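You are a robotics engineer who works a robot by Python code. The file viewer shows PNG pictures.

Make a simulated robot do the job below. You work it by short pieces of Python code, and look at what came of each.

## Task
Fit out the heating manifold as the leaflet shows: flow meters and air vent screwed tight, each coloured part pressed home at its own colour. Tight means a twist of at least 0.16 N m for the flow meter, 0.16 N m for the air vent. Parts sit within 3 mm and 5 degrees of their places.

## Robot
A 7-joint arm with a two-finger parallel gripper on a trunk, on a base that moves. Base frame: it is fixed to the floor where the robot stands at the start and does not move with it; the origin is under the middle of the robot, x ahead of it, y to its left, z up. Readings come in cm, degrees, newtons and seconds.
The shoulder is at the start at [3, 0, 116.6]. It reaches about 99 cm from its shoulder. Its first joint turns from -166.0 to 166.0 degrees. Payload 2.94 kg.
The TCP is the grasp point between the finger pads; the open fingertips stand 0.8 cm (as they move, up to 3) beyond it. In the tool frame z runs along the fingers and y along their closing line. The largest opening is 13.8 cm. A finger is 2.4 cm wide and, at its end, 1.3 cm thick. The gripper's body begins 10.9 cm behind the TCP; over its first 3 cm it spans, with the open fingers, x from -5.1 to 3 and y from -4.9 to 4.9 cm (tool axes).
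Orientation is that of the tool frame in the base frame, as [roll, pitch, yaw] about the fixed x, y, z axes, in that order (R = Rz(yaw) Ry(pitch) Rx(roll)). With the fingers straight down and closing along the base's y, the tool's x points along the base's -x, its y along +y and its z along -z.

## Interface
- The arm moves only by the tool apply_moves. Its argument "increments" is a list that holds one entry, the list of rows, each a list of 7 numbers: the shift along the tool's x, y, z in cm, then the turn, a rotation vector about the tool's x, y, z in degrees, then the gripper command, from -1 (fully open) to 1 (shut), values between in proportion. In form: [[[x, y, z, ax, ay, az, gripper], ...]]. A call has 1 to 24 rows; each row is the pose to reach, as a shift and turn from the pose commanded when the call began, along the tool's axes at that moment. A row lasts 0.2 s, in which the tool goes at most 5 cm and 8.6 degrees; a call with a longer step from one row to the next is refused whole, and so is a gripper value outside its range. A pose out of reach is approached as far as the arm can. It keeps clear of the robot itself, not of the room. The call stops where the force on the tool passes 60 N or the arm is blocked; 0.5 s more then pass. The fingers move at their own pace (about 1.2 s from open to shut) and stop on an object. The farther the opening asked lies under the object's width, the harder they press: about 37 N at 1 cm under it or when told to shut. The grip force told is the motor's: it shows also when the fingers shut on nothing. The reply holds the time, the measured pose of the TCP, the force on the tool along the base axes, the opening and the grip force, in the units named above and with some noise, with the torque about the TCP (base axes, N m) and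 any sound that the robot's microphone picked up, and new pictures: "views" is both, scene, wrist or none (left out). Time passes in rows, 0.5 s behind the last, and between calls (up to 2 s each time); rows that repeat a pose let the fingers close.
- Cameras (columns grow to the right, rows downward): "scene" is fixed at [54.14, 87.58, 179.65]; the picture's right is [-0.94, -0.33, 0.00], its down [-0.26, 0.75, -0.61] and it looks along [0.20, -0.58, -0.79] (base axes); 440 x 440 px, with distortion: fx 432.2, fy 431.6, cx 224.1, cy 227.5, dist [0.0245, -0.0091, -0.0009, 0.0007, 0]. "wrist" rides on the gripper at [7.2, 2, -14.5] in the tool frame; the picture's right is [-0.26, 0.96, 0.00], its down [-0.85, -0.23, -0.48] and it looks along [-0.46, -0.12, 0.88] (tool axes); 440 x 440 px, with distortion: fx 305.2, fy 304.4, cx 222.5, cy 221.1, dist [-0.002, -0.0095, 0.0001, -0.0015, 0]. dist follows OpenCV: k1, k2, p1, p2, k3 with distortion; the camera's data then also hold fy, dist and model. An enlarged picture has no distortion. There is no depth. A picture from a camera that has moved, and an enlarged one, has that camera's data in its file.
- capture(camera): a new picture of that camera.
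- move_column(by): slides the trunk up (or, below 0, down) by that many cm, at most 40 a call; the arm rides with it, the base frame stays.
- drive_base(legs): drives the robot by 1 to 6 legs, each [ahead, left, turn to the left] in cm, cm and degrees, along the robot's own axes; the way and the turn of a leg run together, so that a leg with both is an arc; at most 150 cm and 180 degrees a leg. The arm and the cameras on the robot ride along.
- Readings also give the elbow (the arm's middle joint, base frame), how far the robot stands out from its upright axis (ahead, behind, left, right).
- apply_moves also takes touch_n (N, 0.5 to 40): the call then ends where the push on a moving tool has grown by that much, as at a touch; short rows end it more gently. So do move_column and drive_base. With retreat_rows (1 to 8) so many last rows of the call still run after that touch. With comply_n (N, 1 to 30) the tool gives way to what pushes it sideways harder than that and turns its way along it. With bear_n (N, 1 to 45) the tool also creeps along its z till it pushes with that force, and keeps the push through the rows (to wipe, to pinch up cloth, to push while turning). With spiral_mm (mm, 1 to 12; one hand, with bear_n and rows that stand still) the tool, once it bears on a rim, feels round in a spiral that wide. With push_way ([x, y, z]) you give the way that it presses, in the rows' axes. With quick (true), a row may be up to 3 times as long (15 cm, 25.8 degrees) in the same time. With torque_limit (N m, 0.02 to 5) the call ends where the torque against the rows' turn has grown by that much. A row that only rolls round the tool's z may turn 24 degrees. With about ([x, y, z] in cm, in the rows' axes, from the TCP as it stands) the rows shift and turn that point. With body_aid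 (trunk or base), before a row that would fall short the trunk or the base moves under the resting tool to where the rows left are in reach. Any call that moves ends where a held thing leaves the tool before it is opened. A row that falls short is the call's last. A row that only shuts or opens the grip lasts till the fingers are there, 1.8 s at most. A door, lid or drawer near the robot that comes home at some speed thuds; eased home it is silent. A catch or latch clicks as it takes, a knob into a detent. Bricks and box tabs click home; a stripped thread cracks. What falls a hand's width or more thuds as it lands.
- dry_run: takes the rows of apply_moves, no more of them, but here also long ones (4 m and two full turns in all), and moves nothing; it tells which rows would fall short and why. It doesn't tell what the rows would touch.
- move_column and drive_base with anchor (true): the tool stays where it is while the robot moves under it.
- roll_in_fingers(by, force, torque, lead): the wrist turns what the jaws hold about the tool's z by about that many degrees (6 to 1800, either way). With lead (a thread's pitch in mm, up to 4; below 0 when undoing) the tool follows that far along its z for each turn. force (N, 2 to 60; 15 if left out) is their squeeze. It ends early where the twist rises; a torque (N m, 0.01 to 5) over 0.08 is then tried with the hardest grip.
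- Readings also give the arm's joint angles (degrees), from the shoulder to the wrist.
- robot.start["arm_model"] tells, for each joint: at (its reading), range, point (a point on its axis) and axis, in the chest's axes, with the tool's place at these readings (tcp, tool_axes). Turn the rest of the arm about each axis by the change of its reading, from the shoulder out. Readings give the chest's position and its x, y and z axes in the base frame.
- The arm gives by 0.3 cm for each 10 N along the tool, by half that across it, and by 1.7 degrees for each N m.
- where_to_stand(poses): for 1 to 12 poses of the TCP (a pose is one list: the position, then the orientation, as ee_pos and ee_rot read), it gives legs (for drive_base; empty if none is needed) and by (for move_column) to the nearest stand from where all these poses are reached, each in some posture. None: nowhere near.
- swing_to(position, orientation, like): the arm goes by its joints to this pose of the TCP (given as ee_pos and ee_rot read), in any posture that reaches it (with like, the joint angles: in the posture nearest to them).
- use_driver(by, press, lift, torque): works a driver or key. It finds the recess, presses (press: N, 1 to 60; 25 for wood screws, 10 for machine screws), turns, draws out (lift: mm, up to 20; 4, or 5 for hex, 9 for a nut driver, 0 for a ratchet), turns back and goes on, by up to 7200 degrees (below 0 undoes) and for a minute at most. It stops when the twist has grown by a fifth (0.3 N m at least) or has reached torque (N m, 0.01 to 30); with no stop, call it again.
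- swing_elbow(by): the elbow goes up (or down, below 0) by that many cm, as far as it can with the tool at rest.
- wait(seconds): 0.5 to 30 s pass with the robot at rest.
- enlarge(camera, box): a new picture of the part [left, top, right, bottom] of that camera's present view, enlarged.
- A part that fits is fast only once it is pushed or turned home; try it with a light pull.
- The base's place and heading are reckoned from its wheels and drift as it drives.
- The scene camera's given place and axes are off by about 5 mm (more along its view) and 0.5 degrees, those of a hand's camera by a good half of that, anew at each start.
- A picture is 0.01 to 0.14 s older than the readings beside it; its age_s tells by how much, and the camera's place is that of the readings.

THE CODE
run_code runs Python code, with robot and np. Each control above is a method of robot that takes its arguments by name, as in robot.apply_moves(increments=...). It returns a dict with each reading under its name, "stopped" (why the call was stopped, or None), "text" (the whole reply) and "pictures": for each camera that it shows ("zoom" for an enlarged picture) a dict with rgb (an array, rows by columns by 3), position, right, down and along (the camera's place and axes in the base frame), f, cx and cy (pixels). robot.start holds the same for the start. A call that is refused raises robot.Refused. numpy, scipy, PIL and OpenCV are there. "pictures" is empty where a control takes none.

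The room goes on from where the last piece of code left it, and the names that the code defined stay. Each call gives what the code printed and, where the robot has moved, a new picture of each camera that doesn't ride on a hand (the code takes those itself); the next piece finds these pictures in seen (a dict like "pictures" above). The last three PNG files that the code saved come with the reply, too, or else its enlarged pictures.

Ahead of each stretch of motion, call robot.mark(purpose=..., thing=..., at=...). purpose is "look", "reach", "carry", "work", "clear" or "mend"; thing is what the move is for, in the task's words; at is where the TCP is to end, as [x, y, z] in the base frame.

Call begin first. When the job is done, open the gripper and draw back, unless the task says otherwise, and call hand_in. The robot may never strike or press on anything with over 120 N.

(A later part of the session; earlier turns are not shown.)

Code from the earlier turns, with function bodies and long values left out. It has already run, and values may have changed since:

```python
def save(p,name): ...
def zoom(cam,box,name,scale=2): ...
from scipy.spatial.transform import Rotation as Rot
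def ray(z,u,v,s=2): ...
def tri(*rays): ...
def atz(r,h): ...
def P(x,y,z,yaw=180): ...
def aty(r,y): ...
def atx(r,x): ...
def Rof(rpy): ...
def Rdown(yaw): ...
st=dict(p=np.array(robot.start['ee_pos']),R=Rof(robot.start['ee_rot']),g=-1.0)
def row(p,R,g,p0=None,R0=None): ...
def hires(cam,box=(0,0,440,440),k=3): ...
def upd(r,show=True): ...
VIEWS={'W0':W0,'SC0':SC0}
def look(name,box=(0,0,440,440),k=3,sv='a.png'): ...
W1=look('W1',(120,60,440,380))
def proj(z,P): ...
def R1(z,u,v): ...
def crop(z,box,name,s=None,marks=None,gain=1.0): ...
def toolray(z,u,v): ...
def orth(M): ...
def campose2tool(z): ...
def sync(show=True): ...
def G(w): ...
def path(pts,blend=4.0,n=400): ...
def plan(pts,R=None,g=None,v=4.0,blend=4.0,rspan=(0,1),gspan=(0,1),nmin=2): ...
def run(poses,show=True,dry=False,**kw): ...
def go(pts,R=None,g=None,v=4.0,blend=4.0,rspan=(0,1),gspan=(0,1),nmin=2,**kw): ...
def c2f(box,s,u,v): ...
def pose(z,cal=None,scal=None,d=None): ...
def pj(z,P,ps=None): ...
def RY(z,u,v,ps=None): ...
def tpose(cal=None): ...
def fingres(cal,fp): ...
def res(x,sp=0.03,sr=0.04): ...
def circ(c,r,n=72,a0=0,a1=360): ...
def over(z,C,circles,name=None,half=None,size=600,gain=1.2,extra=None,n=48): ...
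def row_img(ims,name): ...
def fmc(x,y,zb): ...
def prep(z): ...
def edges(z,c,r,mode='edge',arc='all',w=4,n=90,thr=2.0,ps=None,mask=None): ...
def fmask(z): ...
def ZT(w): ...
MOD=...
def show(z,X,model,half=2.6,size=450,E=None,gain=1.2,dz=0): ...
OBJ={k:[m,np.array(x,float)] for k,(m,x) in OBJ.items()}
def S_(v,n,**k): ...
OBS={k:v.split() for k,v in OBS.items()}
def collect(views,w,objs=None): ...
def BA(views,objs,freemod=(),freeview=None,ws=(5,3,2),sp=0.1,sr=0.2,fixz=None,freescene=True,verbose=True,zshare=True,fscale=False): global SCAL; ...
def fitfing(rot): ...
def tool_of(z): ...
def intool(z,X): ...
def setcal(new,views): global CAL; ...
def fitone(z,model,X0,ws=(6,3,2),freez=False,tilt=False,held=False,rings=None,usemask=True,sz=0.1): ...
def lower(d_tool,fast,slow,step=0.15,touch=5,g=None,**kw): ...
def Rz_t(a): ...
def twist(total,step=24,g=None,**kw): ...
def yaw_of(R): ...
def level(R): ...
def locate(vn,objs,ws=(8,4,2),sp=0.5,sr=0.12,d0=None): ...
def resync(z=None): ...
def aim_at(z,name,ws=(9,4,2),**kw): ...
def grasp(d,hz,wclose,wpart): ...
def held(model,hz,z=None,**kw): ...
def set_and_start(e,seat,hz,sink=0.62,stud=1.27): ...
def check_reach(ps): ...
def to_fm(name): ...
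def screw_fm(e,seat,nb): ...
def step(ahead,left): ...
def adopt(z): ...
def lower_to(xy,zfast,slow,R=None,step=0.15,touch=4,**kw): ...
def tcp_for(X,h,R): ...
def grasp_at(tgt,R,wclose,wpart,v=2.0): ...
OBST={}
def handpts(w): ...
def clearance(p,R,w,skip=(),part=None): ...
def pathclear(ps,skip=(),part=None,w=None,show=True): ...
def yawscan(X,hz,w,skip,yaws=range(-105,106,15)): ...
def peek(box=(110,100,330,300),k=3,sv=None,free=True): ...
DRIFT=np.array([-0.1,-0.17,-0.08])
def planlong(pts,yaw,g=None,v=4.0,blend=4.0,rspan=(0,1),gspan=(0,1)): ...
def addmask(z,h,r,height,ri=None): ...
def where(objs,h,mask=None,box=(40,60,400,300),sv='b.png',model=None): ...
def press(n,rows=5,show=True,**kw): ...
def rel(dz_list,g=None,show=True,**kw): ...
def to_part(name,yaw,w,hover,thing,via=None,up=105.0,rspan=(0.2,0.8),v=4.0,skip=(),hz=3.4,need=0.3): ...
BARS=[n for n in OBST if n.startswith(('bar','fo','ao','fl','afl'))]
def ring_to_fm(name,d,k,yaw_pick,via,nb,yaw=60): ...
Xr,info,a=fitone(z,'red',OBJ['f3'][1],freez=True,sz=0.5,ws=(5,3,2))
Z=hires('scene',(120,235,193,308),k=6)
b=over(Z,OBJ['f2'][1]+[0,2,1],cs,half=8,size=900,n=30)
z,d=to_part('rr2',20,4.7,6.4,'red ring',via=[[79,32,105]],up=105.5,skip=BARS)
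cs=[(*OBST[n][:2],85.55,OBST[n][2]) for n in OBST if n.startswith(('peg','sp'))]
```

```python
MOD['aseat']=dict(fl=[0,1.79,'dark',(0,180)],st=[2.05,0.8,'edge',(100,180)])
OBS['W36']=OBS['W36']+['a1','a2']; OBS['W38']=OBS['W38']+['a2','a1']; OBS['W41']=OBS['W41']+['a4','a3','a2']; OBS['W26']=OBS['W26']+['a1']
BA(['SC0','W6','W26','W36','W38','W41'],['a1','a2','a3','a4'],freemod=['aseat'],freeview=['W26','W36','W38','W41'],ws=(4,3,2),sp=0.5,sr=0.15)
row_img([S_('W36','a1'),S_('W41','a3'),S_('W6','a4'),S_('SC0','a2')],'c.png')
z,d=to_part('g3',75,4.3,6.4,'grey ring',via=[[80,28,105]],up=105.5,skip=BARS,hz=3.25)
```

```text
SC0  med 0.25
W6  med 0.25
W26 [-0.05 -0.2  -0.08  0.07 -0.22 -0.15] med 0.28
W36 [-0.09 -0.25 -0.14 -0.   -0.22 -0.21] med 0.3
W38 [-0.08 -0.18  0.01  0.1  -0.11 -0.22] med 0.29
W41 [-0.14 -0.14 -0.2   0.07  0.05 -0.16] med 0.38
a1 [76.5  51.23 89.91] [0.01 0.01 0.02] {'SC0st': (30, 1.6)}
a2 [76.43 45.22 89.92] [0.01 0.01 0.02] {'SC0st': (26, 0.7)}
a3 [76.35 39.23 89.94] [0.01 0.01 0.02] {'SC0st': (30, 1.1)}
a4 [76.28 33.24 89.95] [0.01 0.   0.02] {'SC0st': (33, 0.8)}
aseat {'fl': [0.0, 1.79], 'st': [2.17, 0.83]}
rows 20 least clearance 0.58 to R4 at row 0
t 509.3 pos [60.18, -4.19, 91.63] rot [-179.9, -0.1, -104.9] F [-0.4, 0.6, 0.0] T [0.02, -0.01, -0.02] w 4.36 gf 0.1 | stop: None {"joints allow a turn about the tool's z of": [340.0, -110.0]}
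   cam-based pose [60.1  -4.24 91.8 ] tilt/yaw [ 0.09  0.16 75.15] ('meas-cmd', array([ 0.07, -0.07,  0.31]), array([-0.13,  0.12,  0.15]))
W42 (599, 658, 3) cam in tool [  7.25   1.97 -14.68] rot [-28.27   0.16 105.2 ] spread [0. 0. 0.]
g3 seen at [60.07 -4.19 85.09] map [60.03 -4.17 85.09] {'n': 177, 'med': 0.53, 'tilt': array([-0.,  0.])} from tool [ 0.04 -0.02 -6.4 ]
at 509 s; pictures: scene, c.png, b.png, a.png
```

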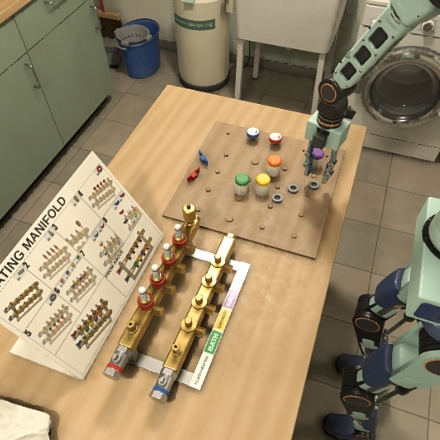

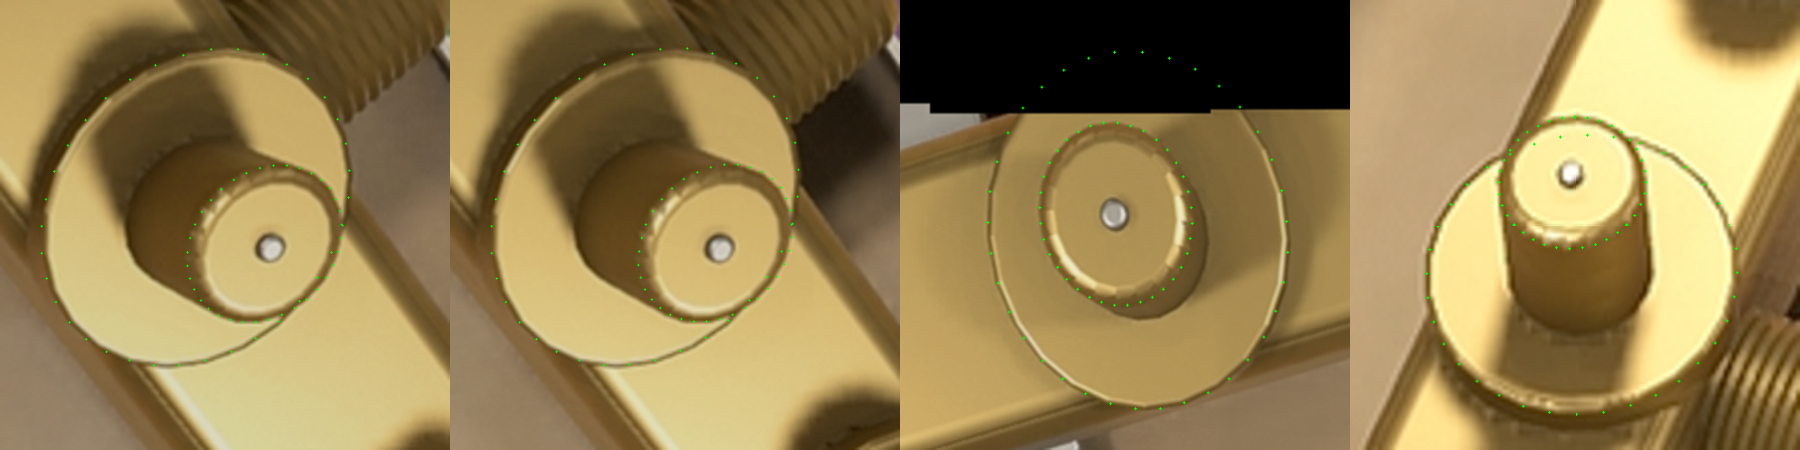

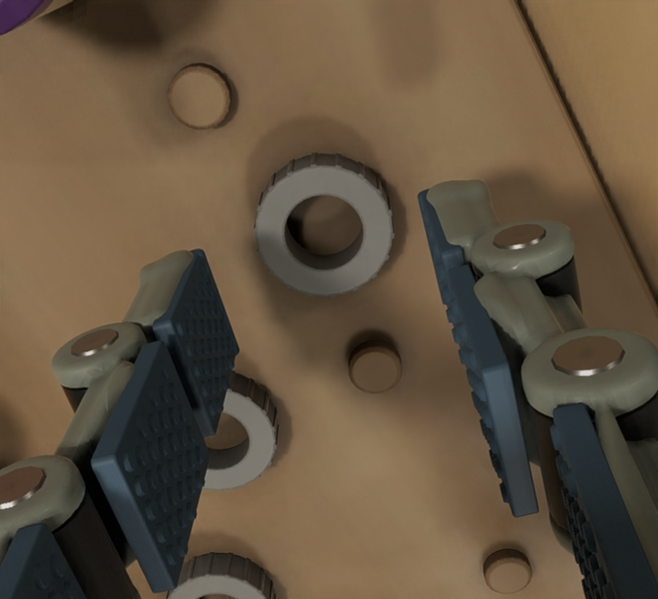

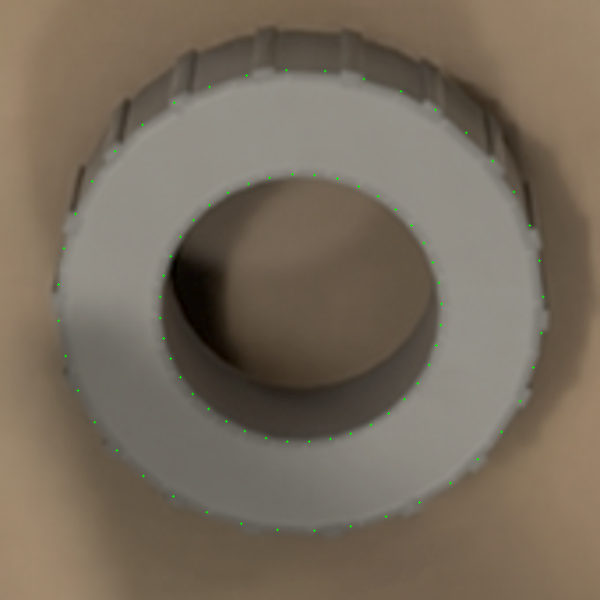

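```python
MOD['grey']['o'][1]=1.57; MOD['grey']['i'][1]=0.895
for k in '1234': OBJ['a'+k][1][2]=89.94
def grey_carry(name,d,k,yaw_pick,via,nb,yaw=None):
    yaw=yaw_pick if yaw is None else yaw
    tgt=st['pc']+d+[0,0,3.18]
    print('room',clearance(tgt,Rdown(yaw_pick),4.2,[name]))
    r=grasp_at(tgt,Rdown(yaw_pick),2.0,3.2); assert 2.9<r['width']<3.4
    OBST.pop(name,None); X=OBJ['a'+k][1]; p=st['pc']
    ps=planlong([[p[0],p[1],98]]+via+[[X[0],X[1],100],[X[0],X[1],97.6]],yaw,blend=[3.5]+[5]*len(via)+[1.5],rspan=(0.25,0.85))
    assert pathclear(ps,part=(1.62,3.3,2.3),w=3.2)>0.15 and check_reach(ps)
    robot.mark(purpose='carry',thing='grey ring',at=[X[0],X[1],X[2]+3.3]); run(ps)
    z=peek((40,20,400,300),sv='b.png'); h,a=held('grey',3.3,z,freez=True,sz=0.07); addmask(z,h,1.62,0.98,0.89)
    locate(z['name'],nb,ws=(6,3,2))
    Xf,info,b=fitone(z,'aseat',X,ws=(3,2)); print(Xf,info,X); row_img([a,b],'a.png')
    return z,h,Xf
z,h,Xf=grey_carry('g3',d,'1',75,[[73,36,100]],'a1 a2')
```

```text
room (1.5868379797513994, 'peg60_-8')
t 511.2 pos [60.13, -4.12, 88.58] rot [-179.9, -0.1, -104.9] F [-0.5, -0.4, 0.6] T [0.04, -0.03, 0.0] w 3.09 gf 36.9 | stop: None {'mean force': [-0.44, 0.0, 0.37], "joints allow a turn about the tool's z of": [340.0, -110.0]}
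   cam-based pose [60.16 -4.16 88.55] tilt/yaw [-0.08  0.19 75.11] ('meas-cmd', array([0.1 , 0.03, 0.28]), array([-0.2 , -0.03,  0.11]))
rows 23 least clearance 1.58 to peg60_-8 at row 0
t 516.2 pos [76.38, 51.26, 97.47] rot [-179.9, -0.1, -104.9] F [-0.4, -0.4, -0.1] T [-0.02, 0.01, 0.01] w 3.09 gf 37.0 | stop: None {"joints allow a turn about the tool's z of": [250.0, -160.0]}
   cam-based pose [76.45 51.29 97.58] tilt/yaw [ 0.02  0.11 75.14] ('meas-cmd', array([-0.05,  0.06, -0.02]), array([-0.1 ,  0.05,  0.14]))
W43 (840, 1078, 3) cam in tool [  7.15   1.87 -14.61] rot [-28.34   0.11 105.21] spread [0. 0. 0.]
held [0.04 0.03 3.19] {'n': 97, 'med': 0.42, 'tilt': array([-0., -0.])}
W43 [ 0.04 -0.08 -0.13 -0.03  0.01  0.06] med 0.88
  tool by sight [76.49 51.21 97.45] tilt [-0.13  0.06] yaw 75.2
[76.6  51.23 89.94] {'n': 77, 'med': 0.25, 'tilt': array([ 0., -0.])} [76.5  51.23 89.94]
at 516 s; pictures: scene, b.png, a.png
```

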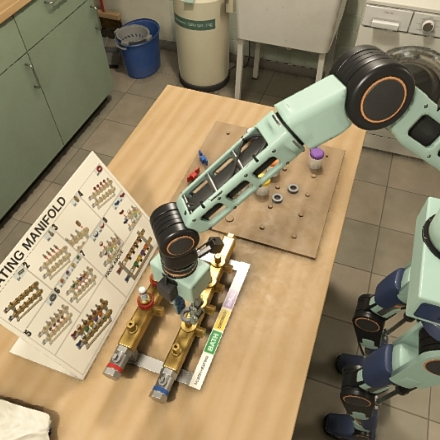

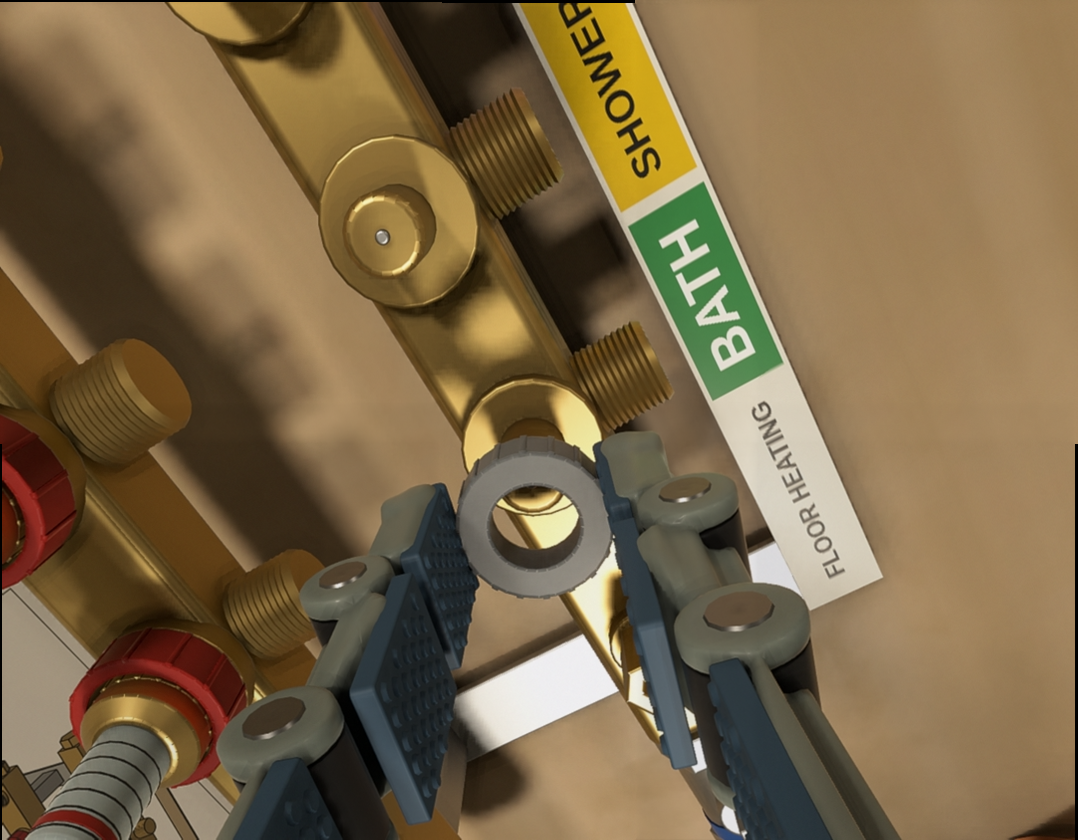

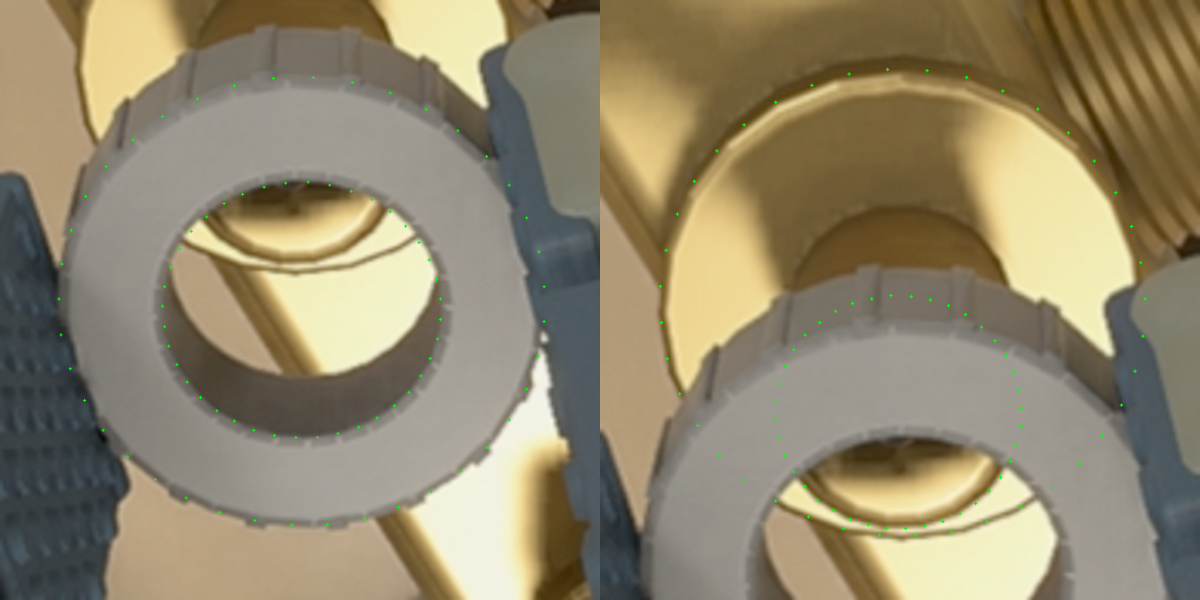

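```python
W42=VIEWS['W42']
MOD['peg']=dict(top=[0.47,0.6,'edge','all'])
locate('W42','g3 g2 g1',ws=(5,3,2,2),sp=0.3,sr=0.1)
print('hz from hover',tool_of(W42)[0][2]-(6.4-3.18)-85.09)
z['d']=np.array([-0.05,-0.08,-0.1,0,0,0.]); locate(z['name'],'a1 a2 a3 F1',ws=(6,5,4,3,2,2),sp=0.3,sr=0.15)
Xf,info,b=fitone(z,'aseat',OBJ['a1'][1],ws=(3,2)); print(Xf,info,OBJ['a1'][1])
X2,info,c=fitone(z,'aseat',OBJ['a2'][1],ws=(3,2)); print(X2,info,OBJ['a2'][1])
z.pop('mask'); 
for hz in(3.2,3.3,3.4): print(held('grey',hz,z)[0])
row_img([b,c],'a.png')
```

```text
W42 [-0.14  0.02 -0.09  0.03 -0.04 -0.18] med 0.48
  tool by sight [59.96 -4.22 91.71] tilt [-0.1   0.08] yaw 74.97
hz from hover 3.3971945657856537
W43 [-0.07 -0.12 -0.08  0.    0.11 -0.15] med 0.45
  tool by sight [76.38 51.17 97.49] tilt [-0.1   0.15] yaw 75.0
[76.49 51.21 89.94] {'n': 85, 'med': 0.29, 'tilt': array([ 0., -0.])} [76.5  51.23 89.94]
[76.43 45.23 89.94] {'n': 117, 'med': 0.49, 'tilt': array([0., 0.])} [76.43 45.22 89.94]
held [0.03 0.03 3.2 ] {'n': 95, 'med': 0.41, 'tilt': array([-0., -0.])}
[0.03 0.03 3.2 ]
held [-0.02  0.02  3.3 ] {'n': 89, 'med': 0.53, 'tilt': array([-0., -0.])}
[-0.02  0.02  3.3 ]
held [-0.09  0.01  3.4 ] {'n': 94, 'med': 0.66, 'tilt': array([-0.,  0.])}
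[-0.09  0.01  3.4 ]
at 516 s; pictures: a.png
```

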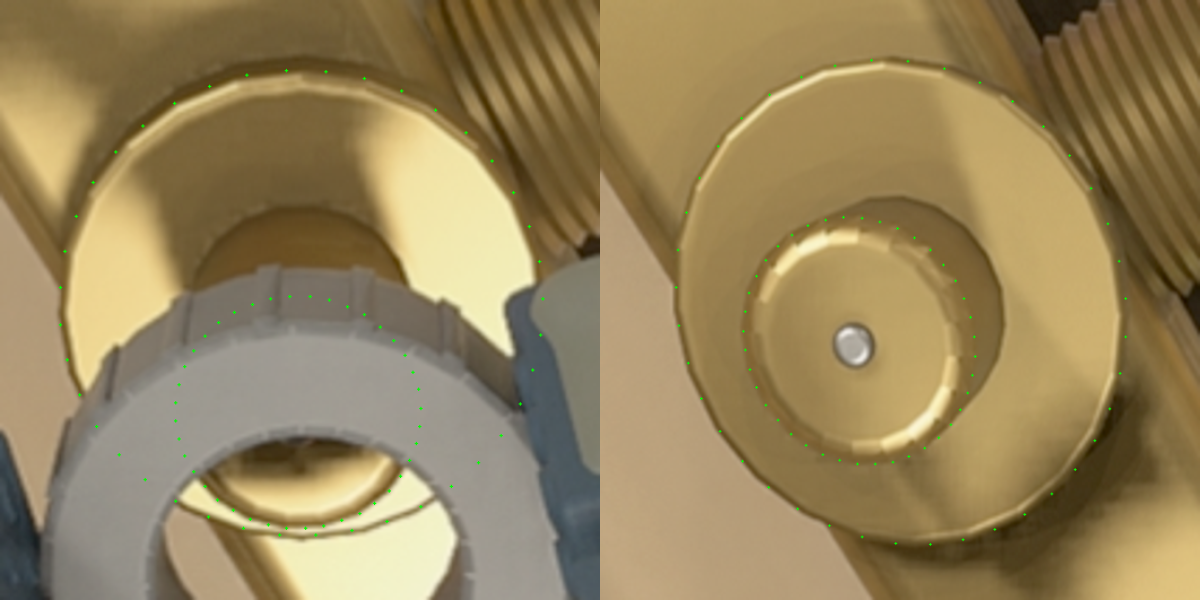

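```python
adopt(z); h=np.array([-0.04,0.02,3.35]); X=OBJ['a1'][1]
T=tcp_for(Xf,h,level(st['Rc']))
def lower2(T,top,slow_end=1.0,touch=5):
    """slow over the stub's top (top: height of it above the seat), then on to the seat"""
    p0,R0=st['pc'].copy(),st['Rc']; R=level(R0); g=st['g']; rv=Rot.from_matrix(R0.T@R).as_rotvec()
    zs=list(np.arange(p0[2]-0.5,T[2]+top+0.25,-0.5)); n0=max(1,len(zs))
    zs+=list(np.arange(T[2]+top+0.2,T[2]+top-0.4,-0.2)); zs+=list(np.arange(zs[-1]-0.35,T[2]+0.55,-0.35)); zs+=list(np.arange(zs[-1]-0.15,T[2]+0.5-slow_end,-0.15))
    zs=zs[:24]; ps=[]
    for i,zz in enumerate(zs):
        u=min(1,(i+1)/max(1,n0-1)); ps.append((np.r_[p0[:2]+(T[:2]-p0[:2])*u,zz],R0@Rot.from_rotvec(rv*u).as_matrix(),g))
    r=run(ps,touch_n=touch)
    if r['stopped']: st['pc']=np.array([T[0],T[1],(st['pm'][2]+r['ee_pos'][2])/2+DRIFT[2]]); st['Rc']=R
    gap=st['pc'][2]-T[2]; print('gap',round(gap,2)); return r,gap
r,gap=lower2(T,2.25,slow_end=1.1)
z=where('a2',h,(1.62,0.98,0.89),box=(40,20,400,300),model='grey')
```

```text
t 520.4 pos [76.38, 51.43, 93.52] rot [-179.9, -0.1, -104.9] F [0.1, 0.7, 0.6] T [-0.01, 0.03, 0.0] w 3.09 gf 36.5 | stop: stopped in row 18: the force on the tool changed by as much as was asked; the commanded pose now lies on the row's line, as far along as the tool got {"joints allow a turn about the tool's z of": [250.0, -160.0], 'stopped in row 18': "the force on the tool changed by as much as was asked; the commanded pose now lies on the row's line, as far along as the tool got"}
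   cam-based pose [76.59 51.38 93.45] tilt/yaw [ 0.04  0.18 75.15] ('meas-cmd', array([0.09, 0.21, 0.71]), array([-0.16,  0.08,  0.15]))
gap 0.11
W44 (840, 1078, 3) cam in tool [  7.18   1.7  -14.44] rot [-28.27   0.11 105.2 ] spread [0. 0. 0.]
held [ 0.01 -0.03  3.35] {'n': 70, 'med': 0.58, 'tilt': array([-0., -0.])}
W44 [-0.1  -0.14  0.09 -0.01 -0.05 -0.  ] med 0.34
  tool by sight [76.49 51.23 93.53] tilt [-0.17  0.04] yaw 75.15
part base [76.52 51.21 90.18]
at 520 s; pictures: scene, b.png, a.png
```

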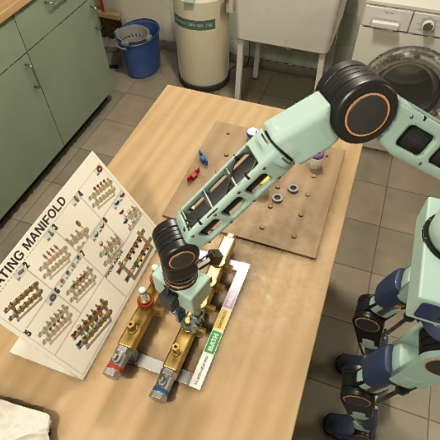

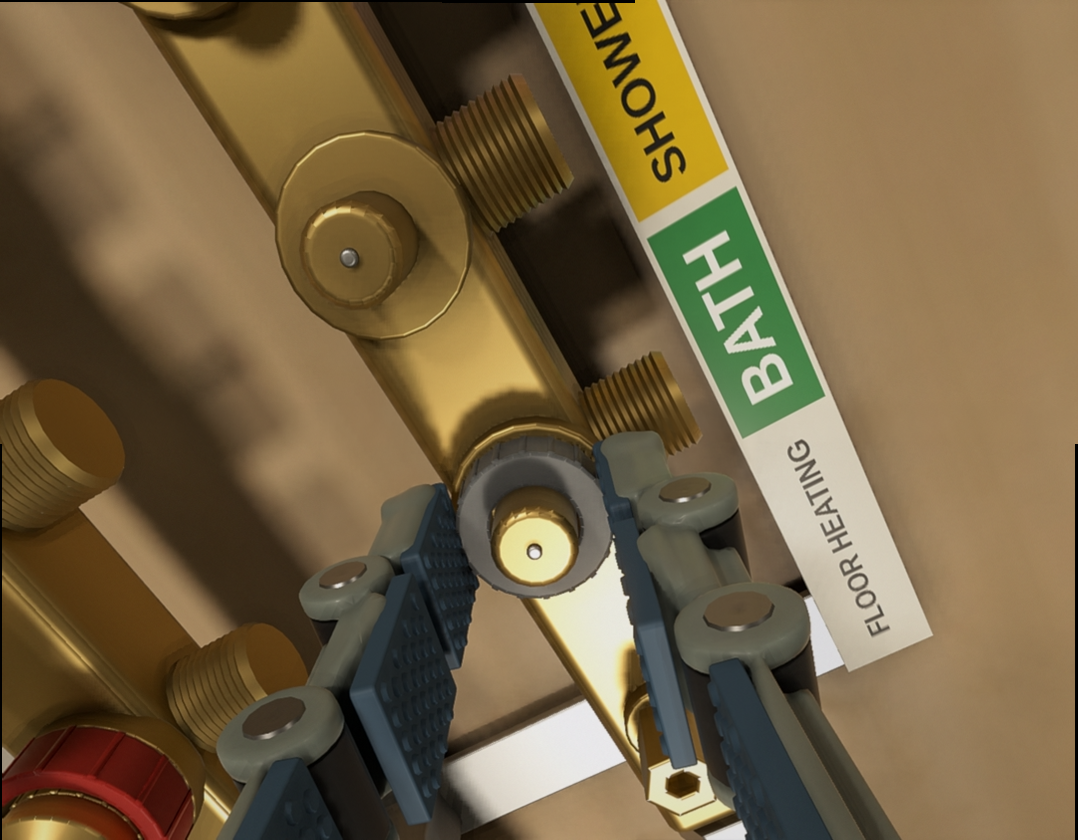

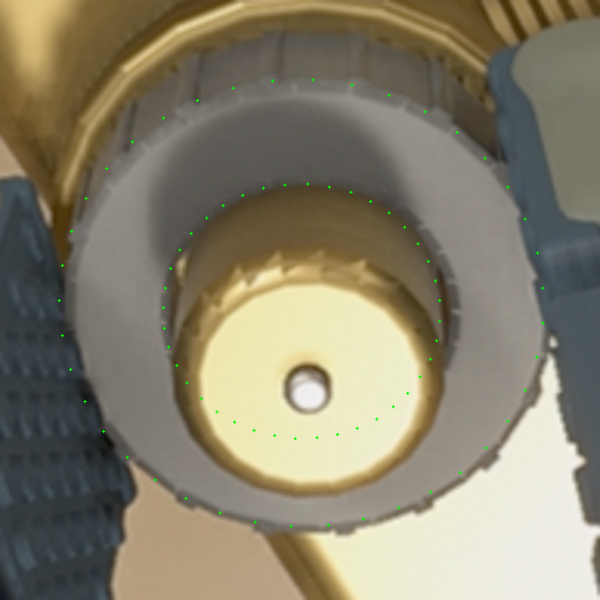

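```python
robot.mark(purpose='work',thing='grey ring',at=list(T))
r=press(18,rows=6); print(r['text'][:400])
z=where('a2',h,(1.62,0.98,0.89),box=(40,20,400,300),model='grey')
Z=hires('scene',(153,290,226,363),k=6)
cs=[(*X,1.79),(*X,1.57),(*(X+[0,0,0.97]),1.57)]
row_img([over(Z,X+[0,0,0.5],cs,half=3,size=700,n=24),over(Z,X+[0,0,0.5],[],half=3,size=700,extra=[X])],'c.png')
```

```text
t 521.7 pos [76.38, 51.42, 93.52] rot [-179.8, 0.1, -105.0] F [-2.5, -1.8, 17.1] T [-0.01, 0.09, 0.01] w 3.09 gf 36.8 | stop: None {'mean force': [-2.17, -1.3, 14.67], "joints allow a turn about the tool's z of": [250.0, -160.0]}
   cam-based pose [76.54 51.31 93.42] tilt/yaw [-0.22  0.09 75.1 ] ('meas-cmd', array([0.05, 0.14, 0.01]), array([-0.14, -0.19,  0.1 ]))
t: 521.7
ee_pos: [76.38, 51.42, 93.52]
ee_rot: [-179.8, 0.1, -105.0]
ft_force: [-2.5, -1.8, 17.1]
mean force: [-2.17, -1.3, 14.67]
ft_torque: [-0.01, 0.09, 0.01]
width: 3.09
gripper_force: 36.8
joint angles: [-20.2, 51.1, 15.7, 83.5, -16.8, 47.8, -33.0]
elbow: [55.03, 33.64, 141.68]
joints allow a turn about the tool's z of: [250.0, -160.0]
trunk travel left (down, up): [-43.7, 1.7]
robot x, y, he
W45 (840, 1078, 3) cam in tool [  7.22   1.77 -14.42] rot [-28.2   -0.07 105.15] spread [0. 0. 0.]
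held [0.   0.04 3.35] {'n': 74, 'med': 0.57, 'tilt': array([ 0., -0.])}
W45 [-0.06 -0.07  0.1   0.01  0.01 -0.  ] med 0.38
  tool by sight [76.49 51.24 93.52] tilt [-0.13 -0.18] yaw 75.09
part base [76.46 51.24 90.17]
at 522 s; pictures: scene, b.png, a.png, c.png
```

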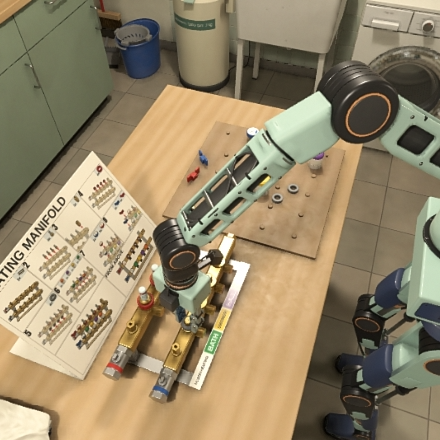

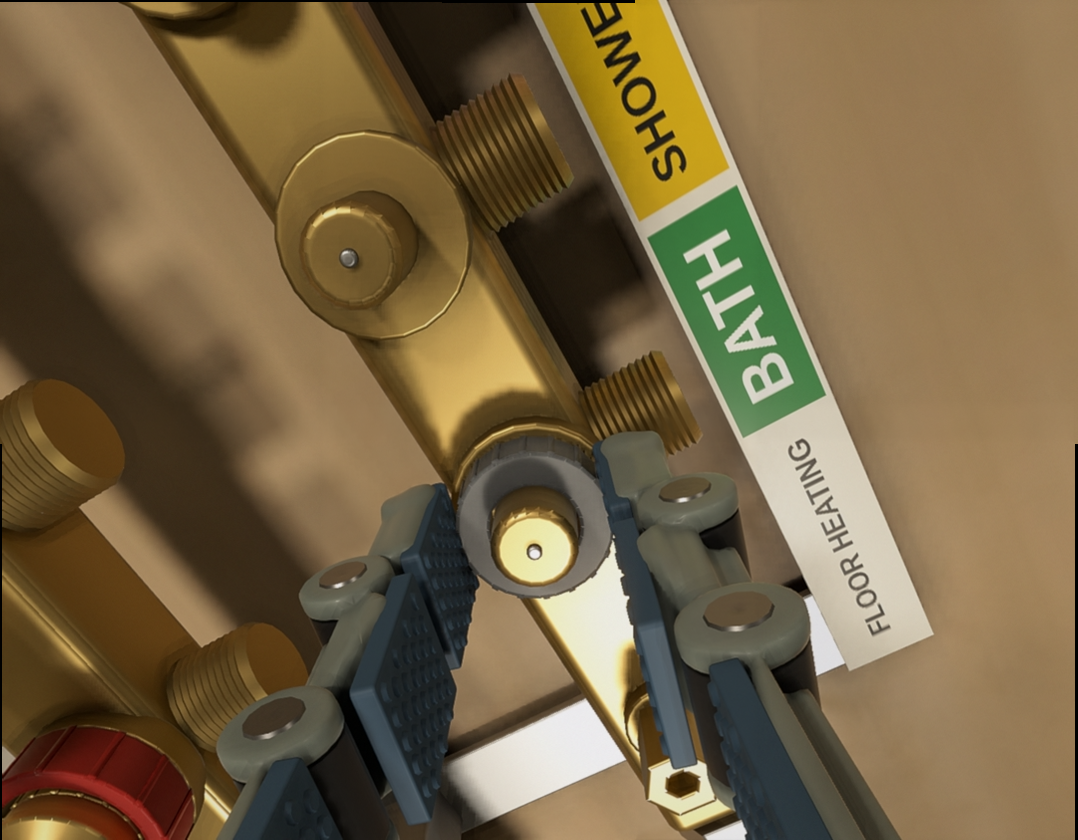

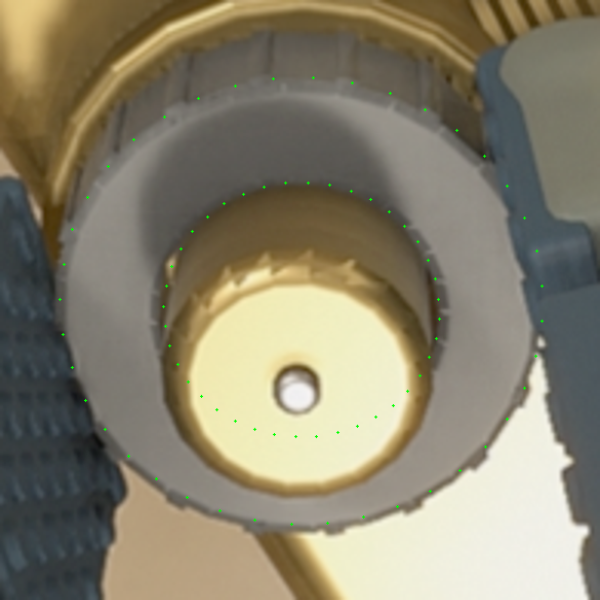

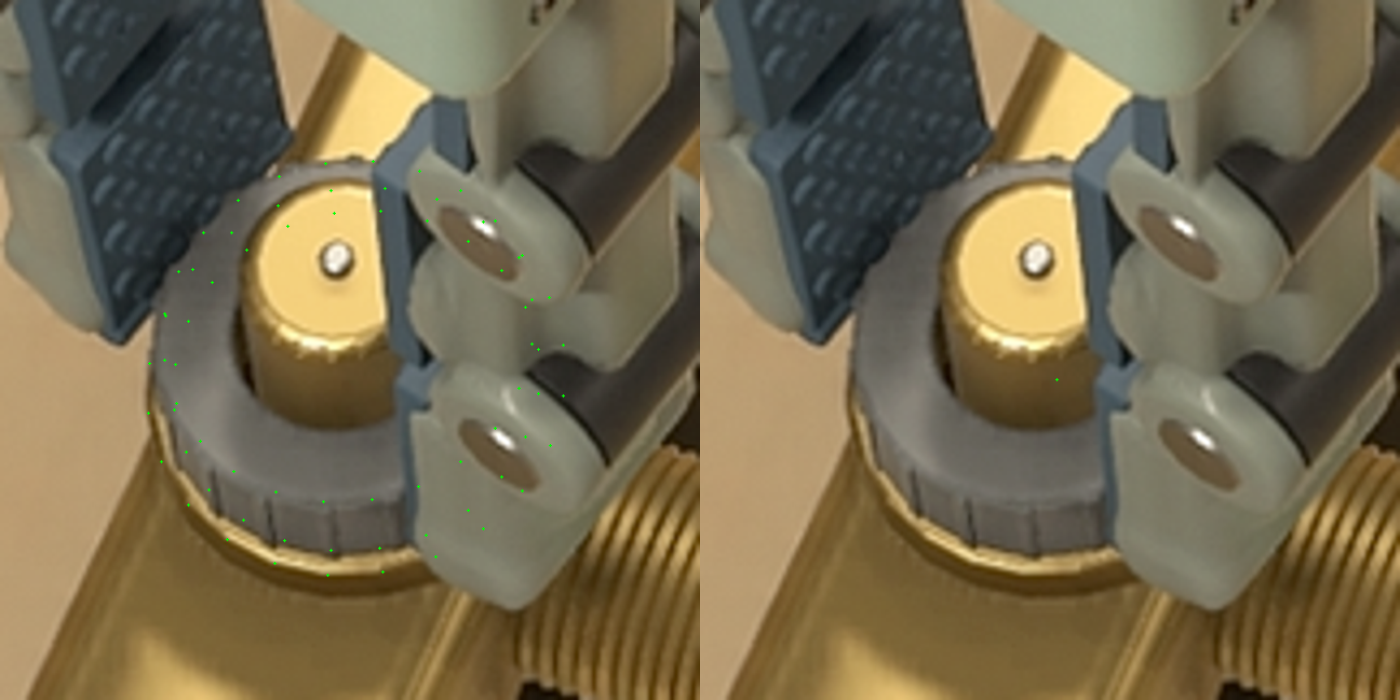

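```python
def let_go(fz,w,pull=False):
    up=max(0,fz)*0.056; g=st['g']
    rows=[[0,0,-up*0.55,0,0,0,g],[0,0,-up,0,0,0,g],[0,0,-up,0,0,0,G(w)]]
    r=upd(robot.apply_moves(increments=[rows])); st['g']=G(w); sync()
    st['pc'][2]=(st['pm'][2]+r['ee_pos'][2])/2+DRIFT[2]; return r
robot.mark(purpose='clear',thing='grey ring',at=[T[0],T[1],100])
r=let_go(17.1,4.3); OBST['G1']=(X[0],X[1],1.6,89.9,90.95)
z,d=to_part('g4',67,4.15,6.4,'grey ring',via=[[73,40,100]],up=100,skip=BARS,hz=3.25,v=4.3)
```

```text
t 522.6 pos [76.49, 51.19, 93.56] rot [-179.9, 0.0, -104.9] F [0.2, -0.7, -0.2] T [-0.02, 0.0, -0.01] w 4.31 gf 0.0 | stop: None {"joints allow a turn about the tool's z of": [250.0, -160.0]}
   cam-based pose [76.64 51.35 93.56] tilt/yaw [-0.21  0.02 75.13] ('meas-cmd', array([0.15, 0.18, 0.17]), array([-0.07, -0.2 ,  0.13]))
rows 24 least clearance 0.54 to G1 at row 0
t 527.9 pos [63.41, -19.25, 91.66] rot [-179.9, -0.2, -112.6] F [0.3, 0.2, -0.3] T [0.0, -0.02, 0.01] w 4.19 gf 0.0 | stop: None {"joints allow a turn about the tool's z of": [330.0, -90.0]}
   cam-based pose [ 63.42 -19.31  91.53] tilt/yaw [-0.15  0.1  67.46] ('meas-cmd', array([0.29, 0.11, 0.05]), array([-0.15, -0.1 ,  0.46]))
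W46 (599, 658, 3) cam in tool [  7.28   1.94 -14.36] rot [-28.49  -0.02 105.19] spread [0. 0. 0.]
g4 seen at [ 63.01 -19.51  85.08] map [ 63.12 -19.42  85.08] {'n': 173, 'med': 0.52, 'tilt': array([ 0., -0.])} from tool [-0.11 -0.09 -6.4 ]
at 528 s; pictures: scene, b.png, a.png
```

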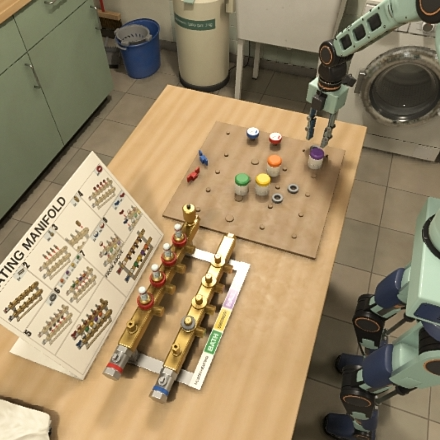

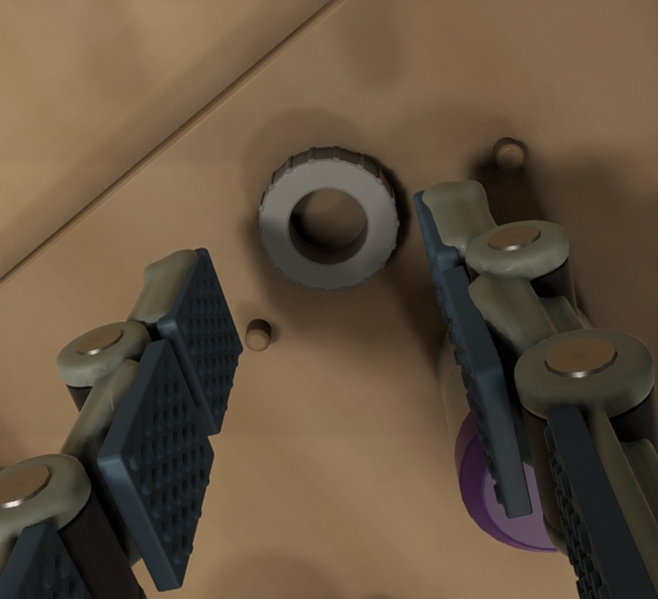

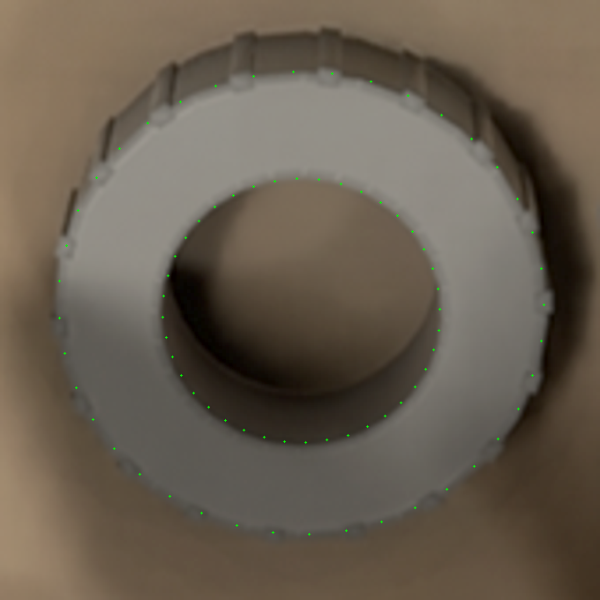

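```python
import io,contextlib
def locate2(z,objs,ws=(6,5,4,3,2,2),sr=0.15):
    best=None; OBS[z['name']]=objs.split()
    for d0 in(np.r_[st['pc']-z['pt'],0,0,0],np.r_[DRIFT,0,0,0]):
        z['d']=d0.copy(); BA([z['name']],[],ws=ws,sp=0.3,sr=sr,verbose=False)
        ps=pose(z); E=collect([z['name']],2); rr=np.concatenate([((pj(z,OBJ[n][1]+[0,0,MOD[OBJ[n][0]][rn][0]]+MOD[OBJ[n][0]][rn][1]*u,ps)-e)*nn).sum(1) for v,n,rn,u,nn,e in E])
        sc=(np.abs(rr)<0.7).sum()
        if best is None or sc>best[0]: best=(sc,len(rr),z['d'].copy())
    z['d']=best[2]; p,R=tool_of(z); print('  located',best[0],'of',best[1],'d',z['d'],'tool',p,'vs cmd',p-st['pc'],'yaw %.2f'%yaw_of(R)); return p,R
def grey_carry(name,d,k,yaw_pick,via,nb,yaw=None,w=4.15):
    yaw=yaw_pick if yaw is None else yaw
    tgt=st['pc']+d+[0,0,3.18]
    print('room',clearance(OBJ[name][1]+[0,0,3.25],Rdown(yaw_pick),w,[name]))
    r=grasp_at(tgt,Rdown(yaw_pick),2.0,3.2); assert 2.9<r['width']<3.4
    hz=float(np.clip((r['ee_pos'][2]+st['pm'][2])/2-0.05-85.05,3.2,3.5)); print('hz',hz)
    OBST.pop(name,None); X=OBJ['a'+k][1]; p=st['pc']
    ps=planlong([[p[0],p[1],98.5]]+via+[[X[0],X[1],100],[X[0],X[1],97.6]],yaw,blend=[3.5]+[5]*len(via)+[1.5],rspan=(0.25,0.85),v=4.3)
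    assert pathclear(ps,part=(1.62,3.3,2.3),w=3.2)>0.15 and check_reach(ps)
    robot.mark(purpose='carry',thing='grey ring',at=[X[0],X[1],X[2]+3.4]); run(ps)
    z=peek((40,20,400,300),sv='b.png'); h,a=held('grey',hz-0.08,z); h[2]=hz; addmask(z,h,1.62,0.98,0.89)
    locate2(z,nb)
    Xf,info,b=fitone(z,'aseat',X,ws=(3,2)); print(Xf,info,X); row_img([a,b],'a.png')
    return z,h,Xf
def grey_set(z,h,Xf,k):
    X=OBJ['a'+k][1]; assert np.linalg.norm(Xf-X)<0.07 and np.linalg.norm(tool_of(z)[0]-st['pc'])<0.35
    adopt(z); T=tcp_for(Xf,h,level(st['Rc']))
    r,gap=lower2(T,2.25,slow_end=1.1,touch=6); assert r['stopped'] and abs(gap)<0.25
    robot.mark(purpose='clear',thing='grey ring',at=[T[0],T[1],100])
    run([(st['pc'],st['Rc'],G(4.3))]); OBST['G'+k]=(X[0],X[1],1.6,89.9,90.95)
z,h,Xf=grey_carry('g4',d,'2',67,[[73,34,100]],'a2 a3')
grey_set(z,h,Xf,'2')
```

```text
room (0.6174068853096394, 'sp2')
t 529.5 pos [63.35, -19.45, 88.22] rot [-179.7, -0.1, -112.8] F [0.0, 0.2, 0.0] T [-0.02, -0.03, 0.01] w 3.19 gf 36.7 | stop: None {'mean force': [-0.25, -0.24, -0.04], "joints allow a turn about the tool's z of": [330.0, -90.0]}
   cam-based pose [ 63.24 -19.43  88.44] tilt/yaw [-0.18  0.14 67.32] ('meas-cmd', array([0.23, 0.07, 0.18]), array([-0.2 , -0.11,  0.32]))
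hz 3.2290431649576874
rows 24 least clearance 1.03 to sp2 at row 0
t 534.8 pos [76.47, 45.19, 97.71] rot [179.9, -0.1, -112.6] F [0.2, -0.1, -0.2] T [0.01, -0.03, -0.06] w 3.19 gf 36.7 | stop: None {"joints allow a turn about the tool's z of": [250.0, -170.0]}
   cam-based pose [76.44 45.32 97.57] tilt/yaw [-0.07  0.05 67.4 ] ('meas-cmd', array([ 0.  ,  0.09, -0.03]), array([-0.07, -0.04,  0.4 ]))
W47 (840, 1078, 3) cam in tool [  7.11   2.08 -14.34] rot [-28.47  -0.15 105.25] spread [0. 0. 0.]
held [-0.07  0.02  3.15] {'n': 92, 'med': 0.48, 'tilt': array([-0., -0.])}
  located 135 of 195 d [ 0.01 -0.15  0.07  0.02 -0.08 -0.14] tool [76.44 45.17 97.64] vs cmd [ 0.01 -0.06  0.04] yaw 67.25
[76.42 45.22 89.94] {'n': 71, 'med': 0.3, 'tilt': array([ 0., -0.])} [76.43 45.22 89.94]
t 538.8 pos [76.34, 45.25, 93.43] rot [179.9, -0.1, -112.6] F [0.1, 0.5, 0.8] T [0.01, -0.01, -0.02] w 3.19 gf 36.7 | stop: stopped in row 17: the force on the tool changed by as much as was asked; the commanded pose now lies on the row's line, as far along as the tool got {"joints allow a turn about the tool's z of": [250.0, -170.0], 'stopped in row 17': "the force on the tool changed by as much as was asked; the commanded pose now lies on the row's line, as far along as the tool got"}
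   cam-based pose [76.49 45.38 93.39] tilt/yaw [-0.09  0.03 67.35] ('meas-cmd', array([0.08, 0.24, 0.77]), array([-0.06, -0.07,  0.09]))
gap 0.16
t 539.3 pos [76.33, 45.24, 93.43] rot [179.9, -0.1, -112.6] F [-0.6, -0.8, -0.5] T [0.01, -0.02, 0.01] w 4.29 gf 0.1 | stop: None {'mean force': [-0.15, -0.08, -0.01], "joints allow a turn about the tool's z of": [250.0, -170.0]}
   cam-based pose [76.49 45.38 93.38] tilt/yaw [-0.09  0.04 67.35] ('meas-cmd', array([0.08, 0.24, 0.05]), array([-0.07, -0.06,  0.09]))
at 539 s; pictures: scene, b.png, a.png
```

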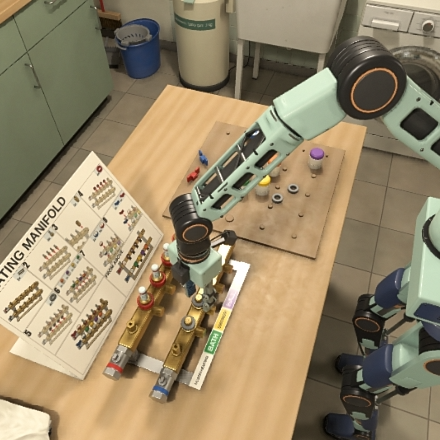

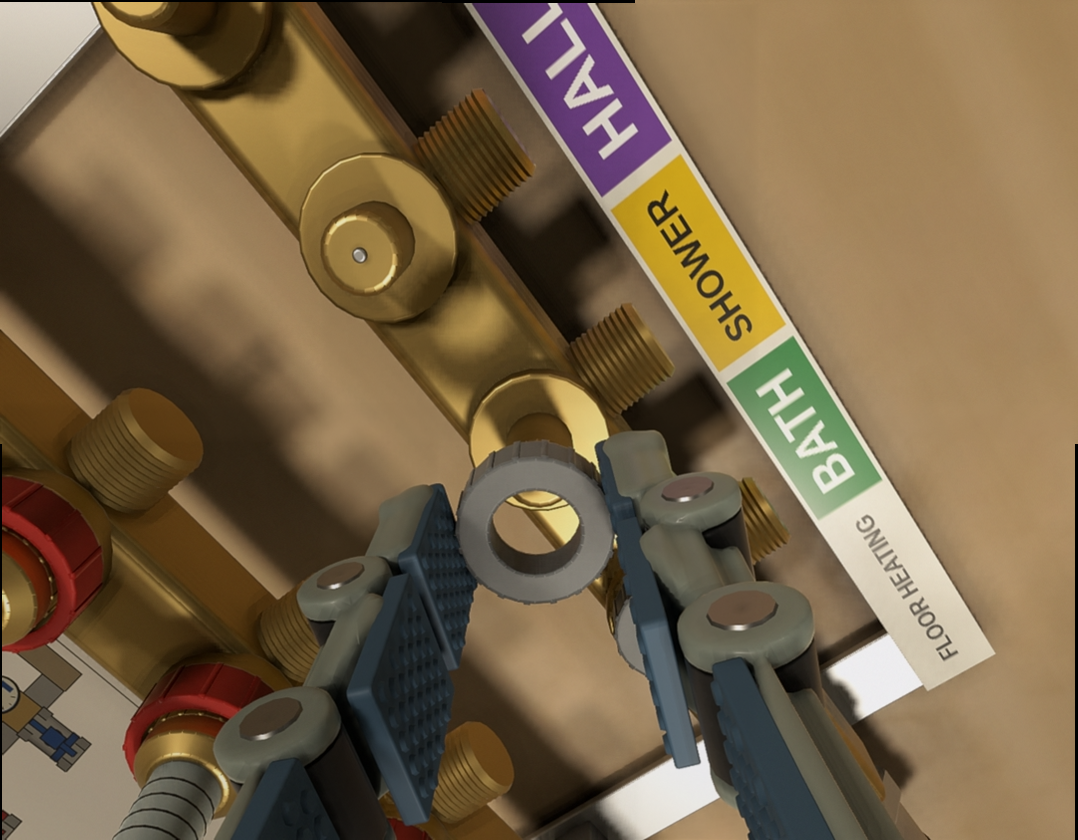

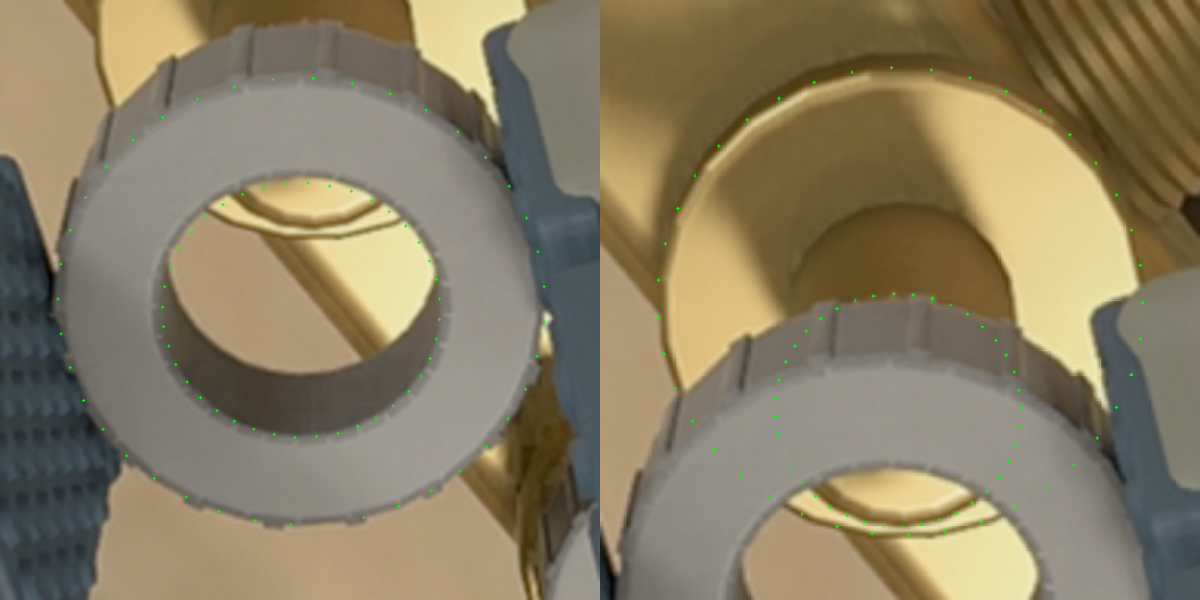

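```python
z,d=to_part('g2',22,4.3,6.4,'grey ring',via=[[73,35,100]],up=100,skip=BARS,hz=3.25,v=4.2)
assert np.linalg.norm(d[:2])<0.35
z,h,Xf=grey_carry('g2',d,'3',22,[[73,29,100]],'a3 a4',w=4.3)
grey_set(z,h,Xf,'3')
```

```text
rows 18 least clearance 0.54 to G2 at row 0
t 543.4 pos [65.36, -0.62, 91.65] rot [-179.9, -0.3, -158.0] F [0.4, -0.4, 0.0] T [-0.02, 0.02, 0.0] w 4.29 gf 0.2 | stop: None {"joints allow a turn about the tool's z of": [280.0, -170.0]}
   cam-based pose [65.39 -0.48 91.73] tilt/yaw [-0.15  0.31 21.92] ('meas-cmd', array([-0.03,  0.2 ,  0.24]), array([-0.26,  0.23, -0.08]))
W48 (599, 658, 3) cam in tool [  7.11   2.1  -14.58] rot [-28.39  -0.05 105.33] spread [0. 0. 0.]
g2 seen at [65.56 -0.79 85.08] map [65.42 -0.68 85.08] {'n': 153, 'med': 0.46, 'tilt': array([-0., -0.])} from tool [ 0.14 -0.11 -6.4 ]
room (2.0687369725330065, 'peg60_0')
t 545.3 pos [65.51, -0.45, 88.32] rot [-179.9, -0.3, -158.0] F [0.3, 0.1, -0.3] T [0.02, 0.04, 0.05] w 3.18 gf 37.2 | stop: None {'mean force': [0.08, 0.24, -0.13], "joints allow a turn about the tool's z of": [280.0, -170.0]}
   cam-based pose [65.62 -0.61 88.29] tilt/yaw [-0.13  0.2  21.87] ('meas-cmd', array([0.06, 0.18, 0.02]), array([-0.2 ,  0.14, -0.13]))
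hz 3.204524311342894
rows 16 least clearance 2.07 to peg69_0 at row 0
t 548.9 pos [76.22, 39.42, 97.61] rot [-179.9, -0.3, -158.1] F [-0.3, -0.5, 0.2] T [-0.02, 0.02, -0.02] w 3.18 gf 37.0 | stop: None {"joints allow a turn about the tool's z of": [220.0, -210.0]}
   cam-based pose [76.42 39.41 97.61] tilt/yaw [-0.05  0.32 21.89] ('meas-cmd', array([0.07, 0.19, 0.01]), array([-0.17,  0.28, -0.11]))
W49 (840, 1078, 3) cam in tool [  7.01   1.87 -14.51] rot [-28.35   0.04 105.26] spread [0. 0. 0.]
held [-0.01 -0.03  3.12] {'n': 90, 'med': 0.64, 'tilt': array([-0., -0.])}
  located 144 of 194 d [-0.1  -0.14 -0.1   0.04  0.   -0.18] tool [76.32 39.27 97.51] vs cmd [-0.03  0.04 -0.09] yaw 21.71
[76.35 39.23 89.94] {'n': 79, 'med': 0.34, 'tilt': array([ 0., -0.])} [76.35 39.23 89.94]
t 553.1 pos [76.39, 39.57, 93.22] rot [-179.9, 0.2, -158.1] F [-0.1, 0.0, 0.2] T [-0.06, 0.03, 0.0] w 3.18 gf 36.7 | stop: stopped in row 18: the force on the tool changed by as much as was asked; the commanded pose now lies on the row's line, as far along as the tool got {"joints allow a turn about the tool's z of": [220.0, -210.0], 'stopped in row 18': "the force on the tool changed by as much as was asked; the commanded pose now lies on the row's line, as far along as the tool got"}
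   cam-based pose [76.43 39.46 93.33] tilt/yaw [-0.08 -0.22 21.96] ('meas-cmd', array([0.1 , 0.2 , 0.74]), array([ 0.01, -0.23,  0.25]))
gap 0.05
t 553.6 pos [76.39, 39.57, 93.21] rot [-179.9, 0.2, -158.1] F [0.0, -1.0, -0.3] T [0.02, 0.0, 0.02] w 4.29 gf 0.0 | stop: None {'mean force': [-0.04, 0.15, 0.34], "joints allow a turn about the tool's z of": [220.0, -210.0]}
   cam-based pose [76.43 39.46 93.33] tilt/yaw [-0.08 -0.23 21.96] ('meas-cmd', array([0.1 , 0.2 , 0.14]), array([ 0.01, -0.25,  0.25]))
at 554 s; pictures: scene, b.png, a.png
```

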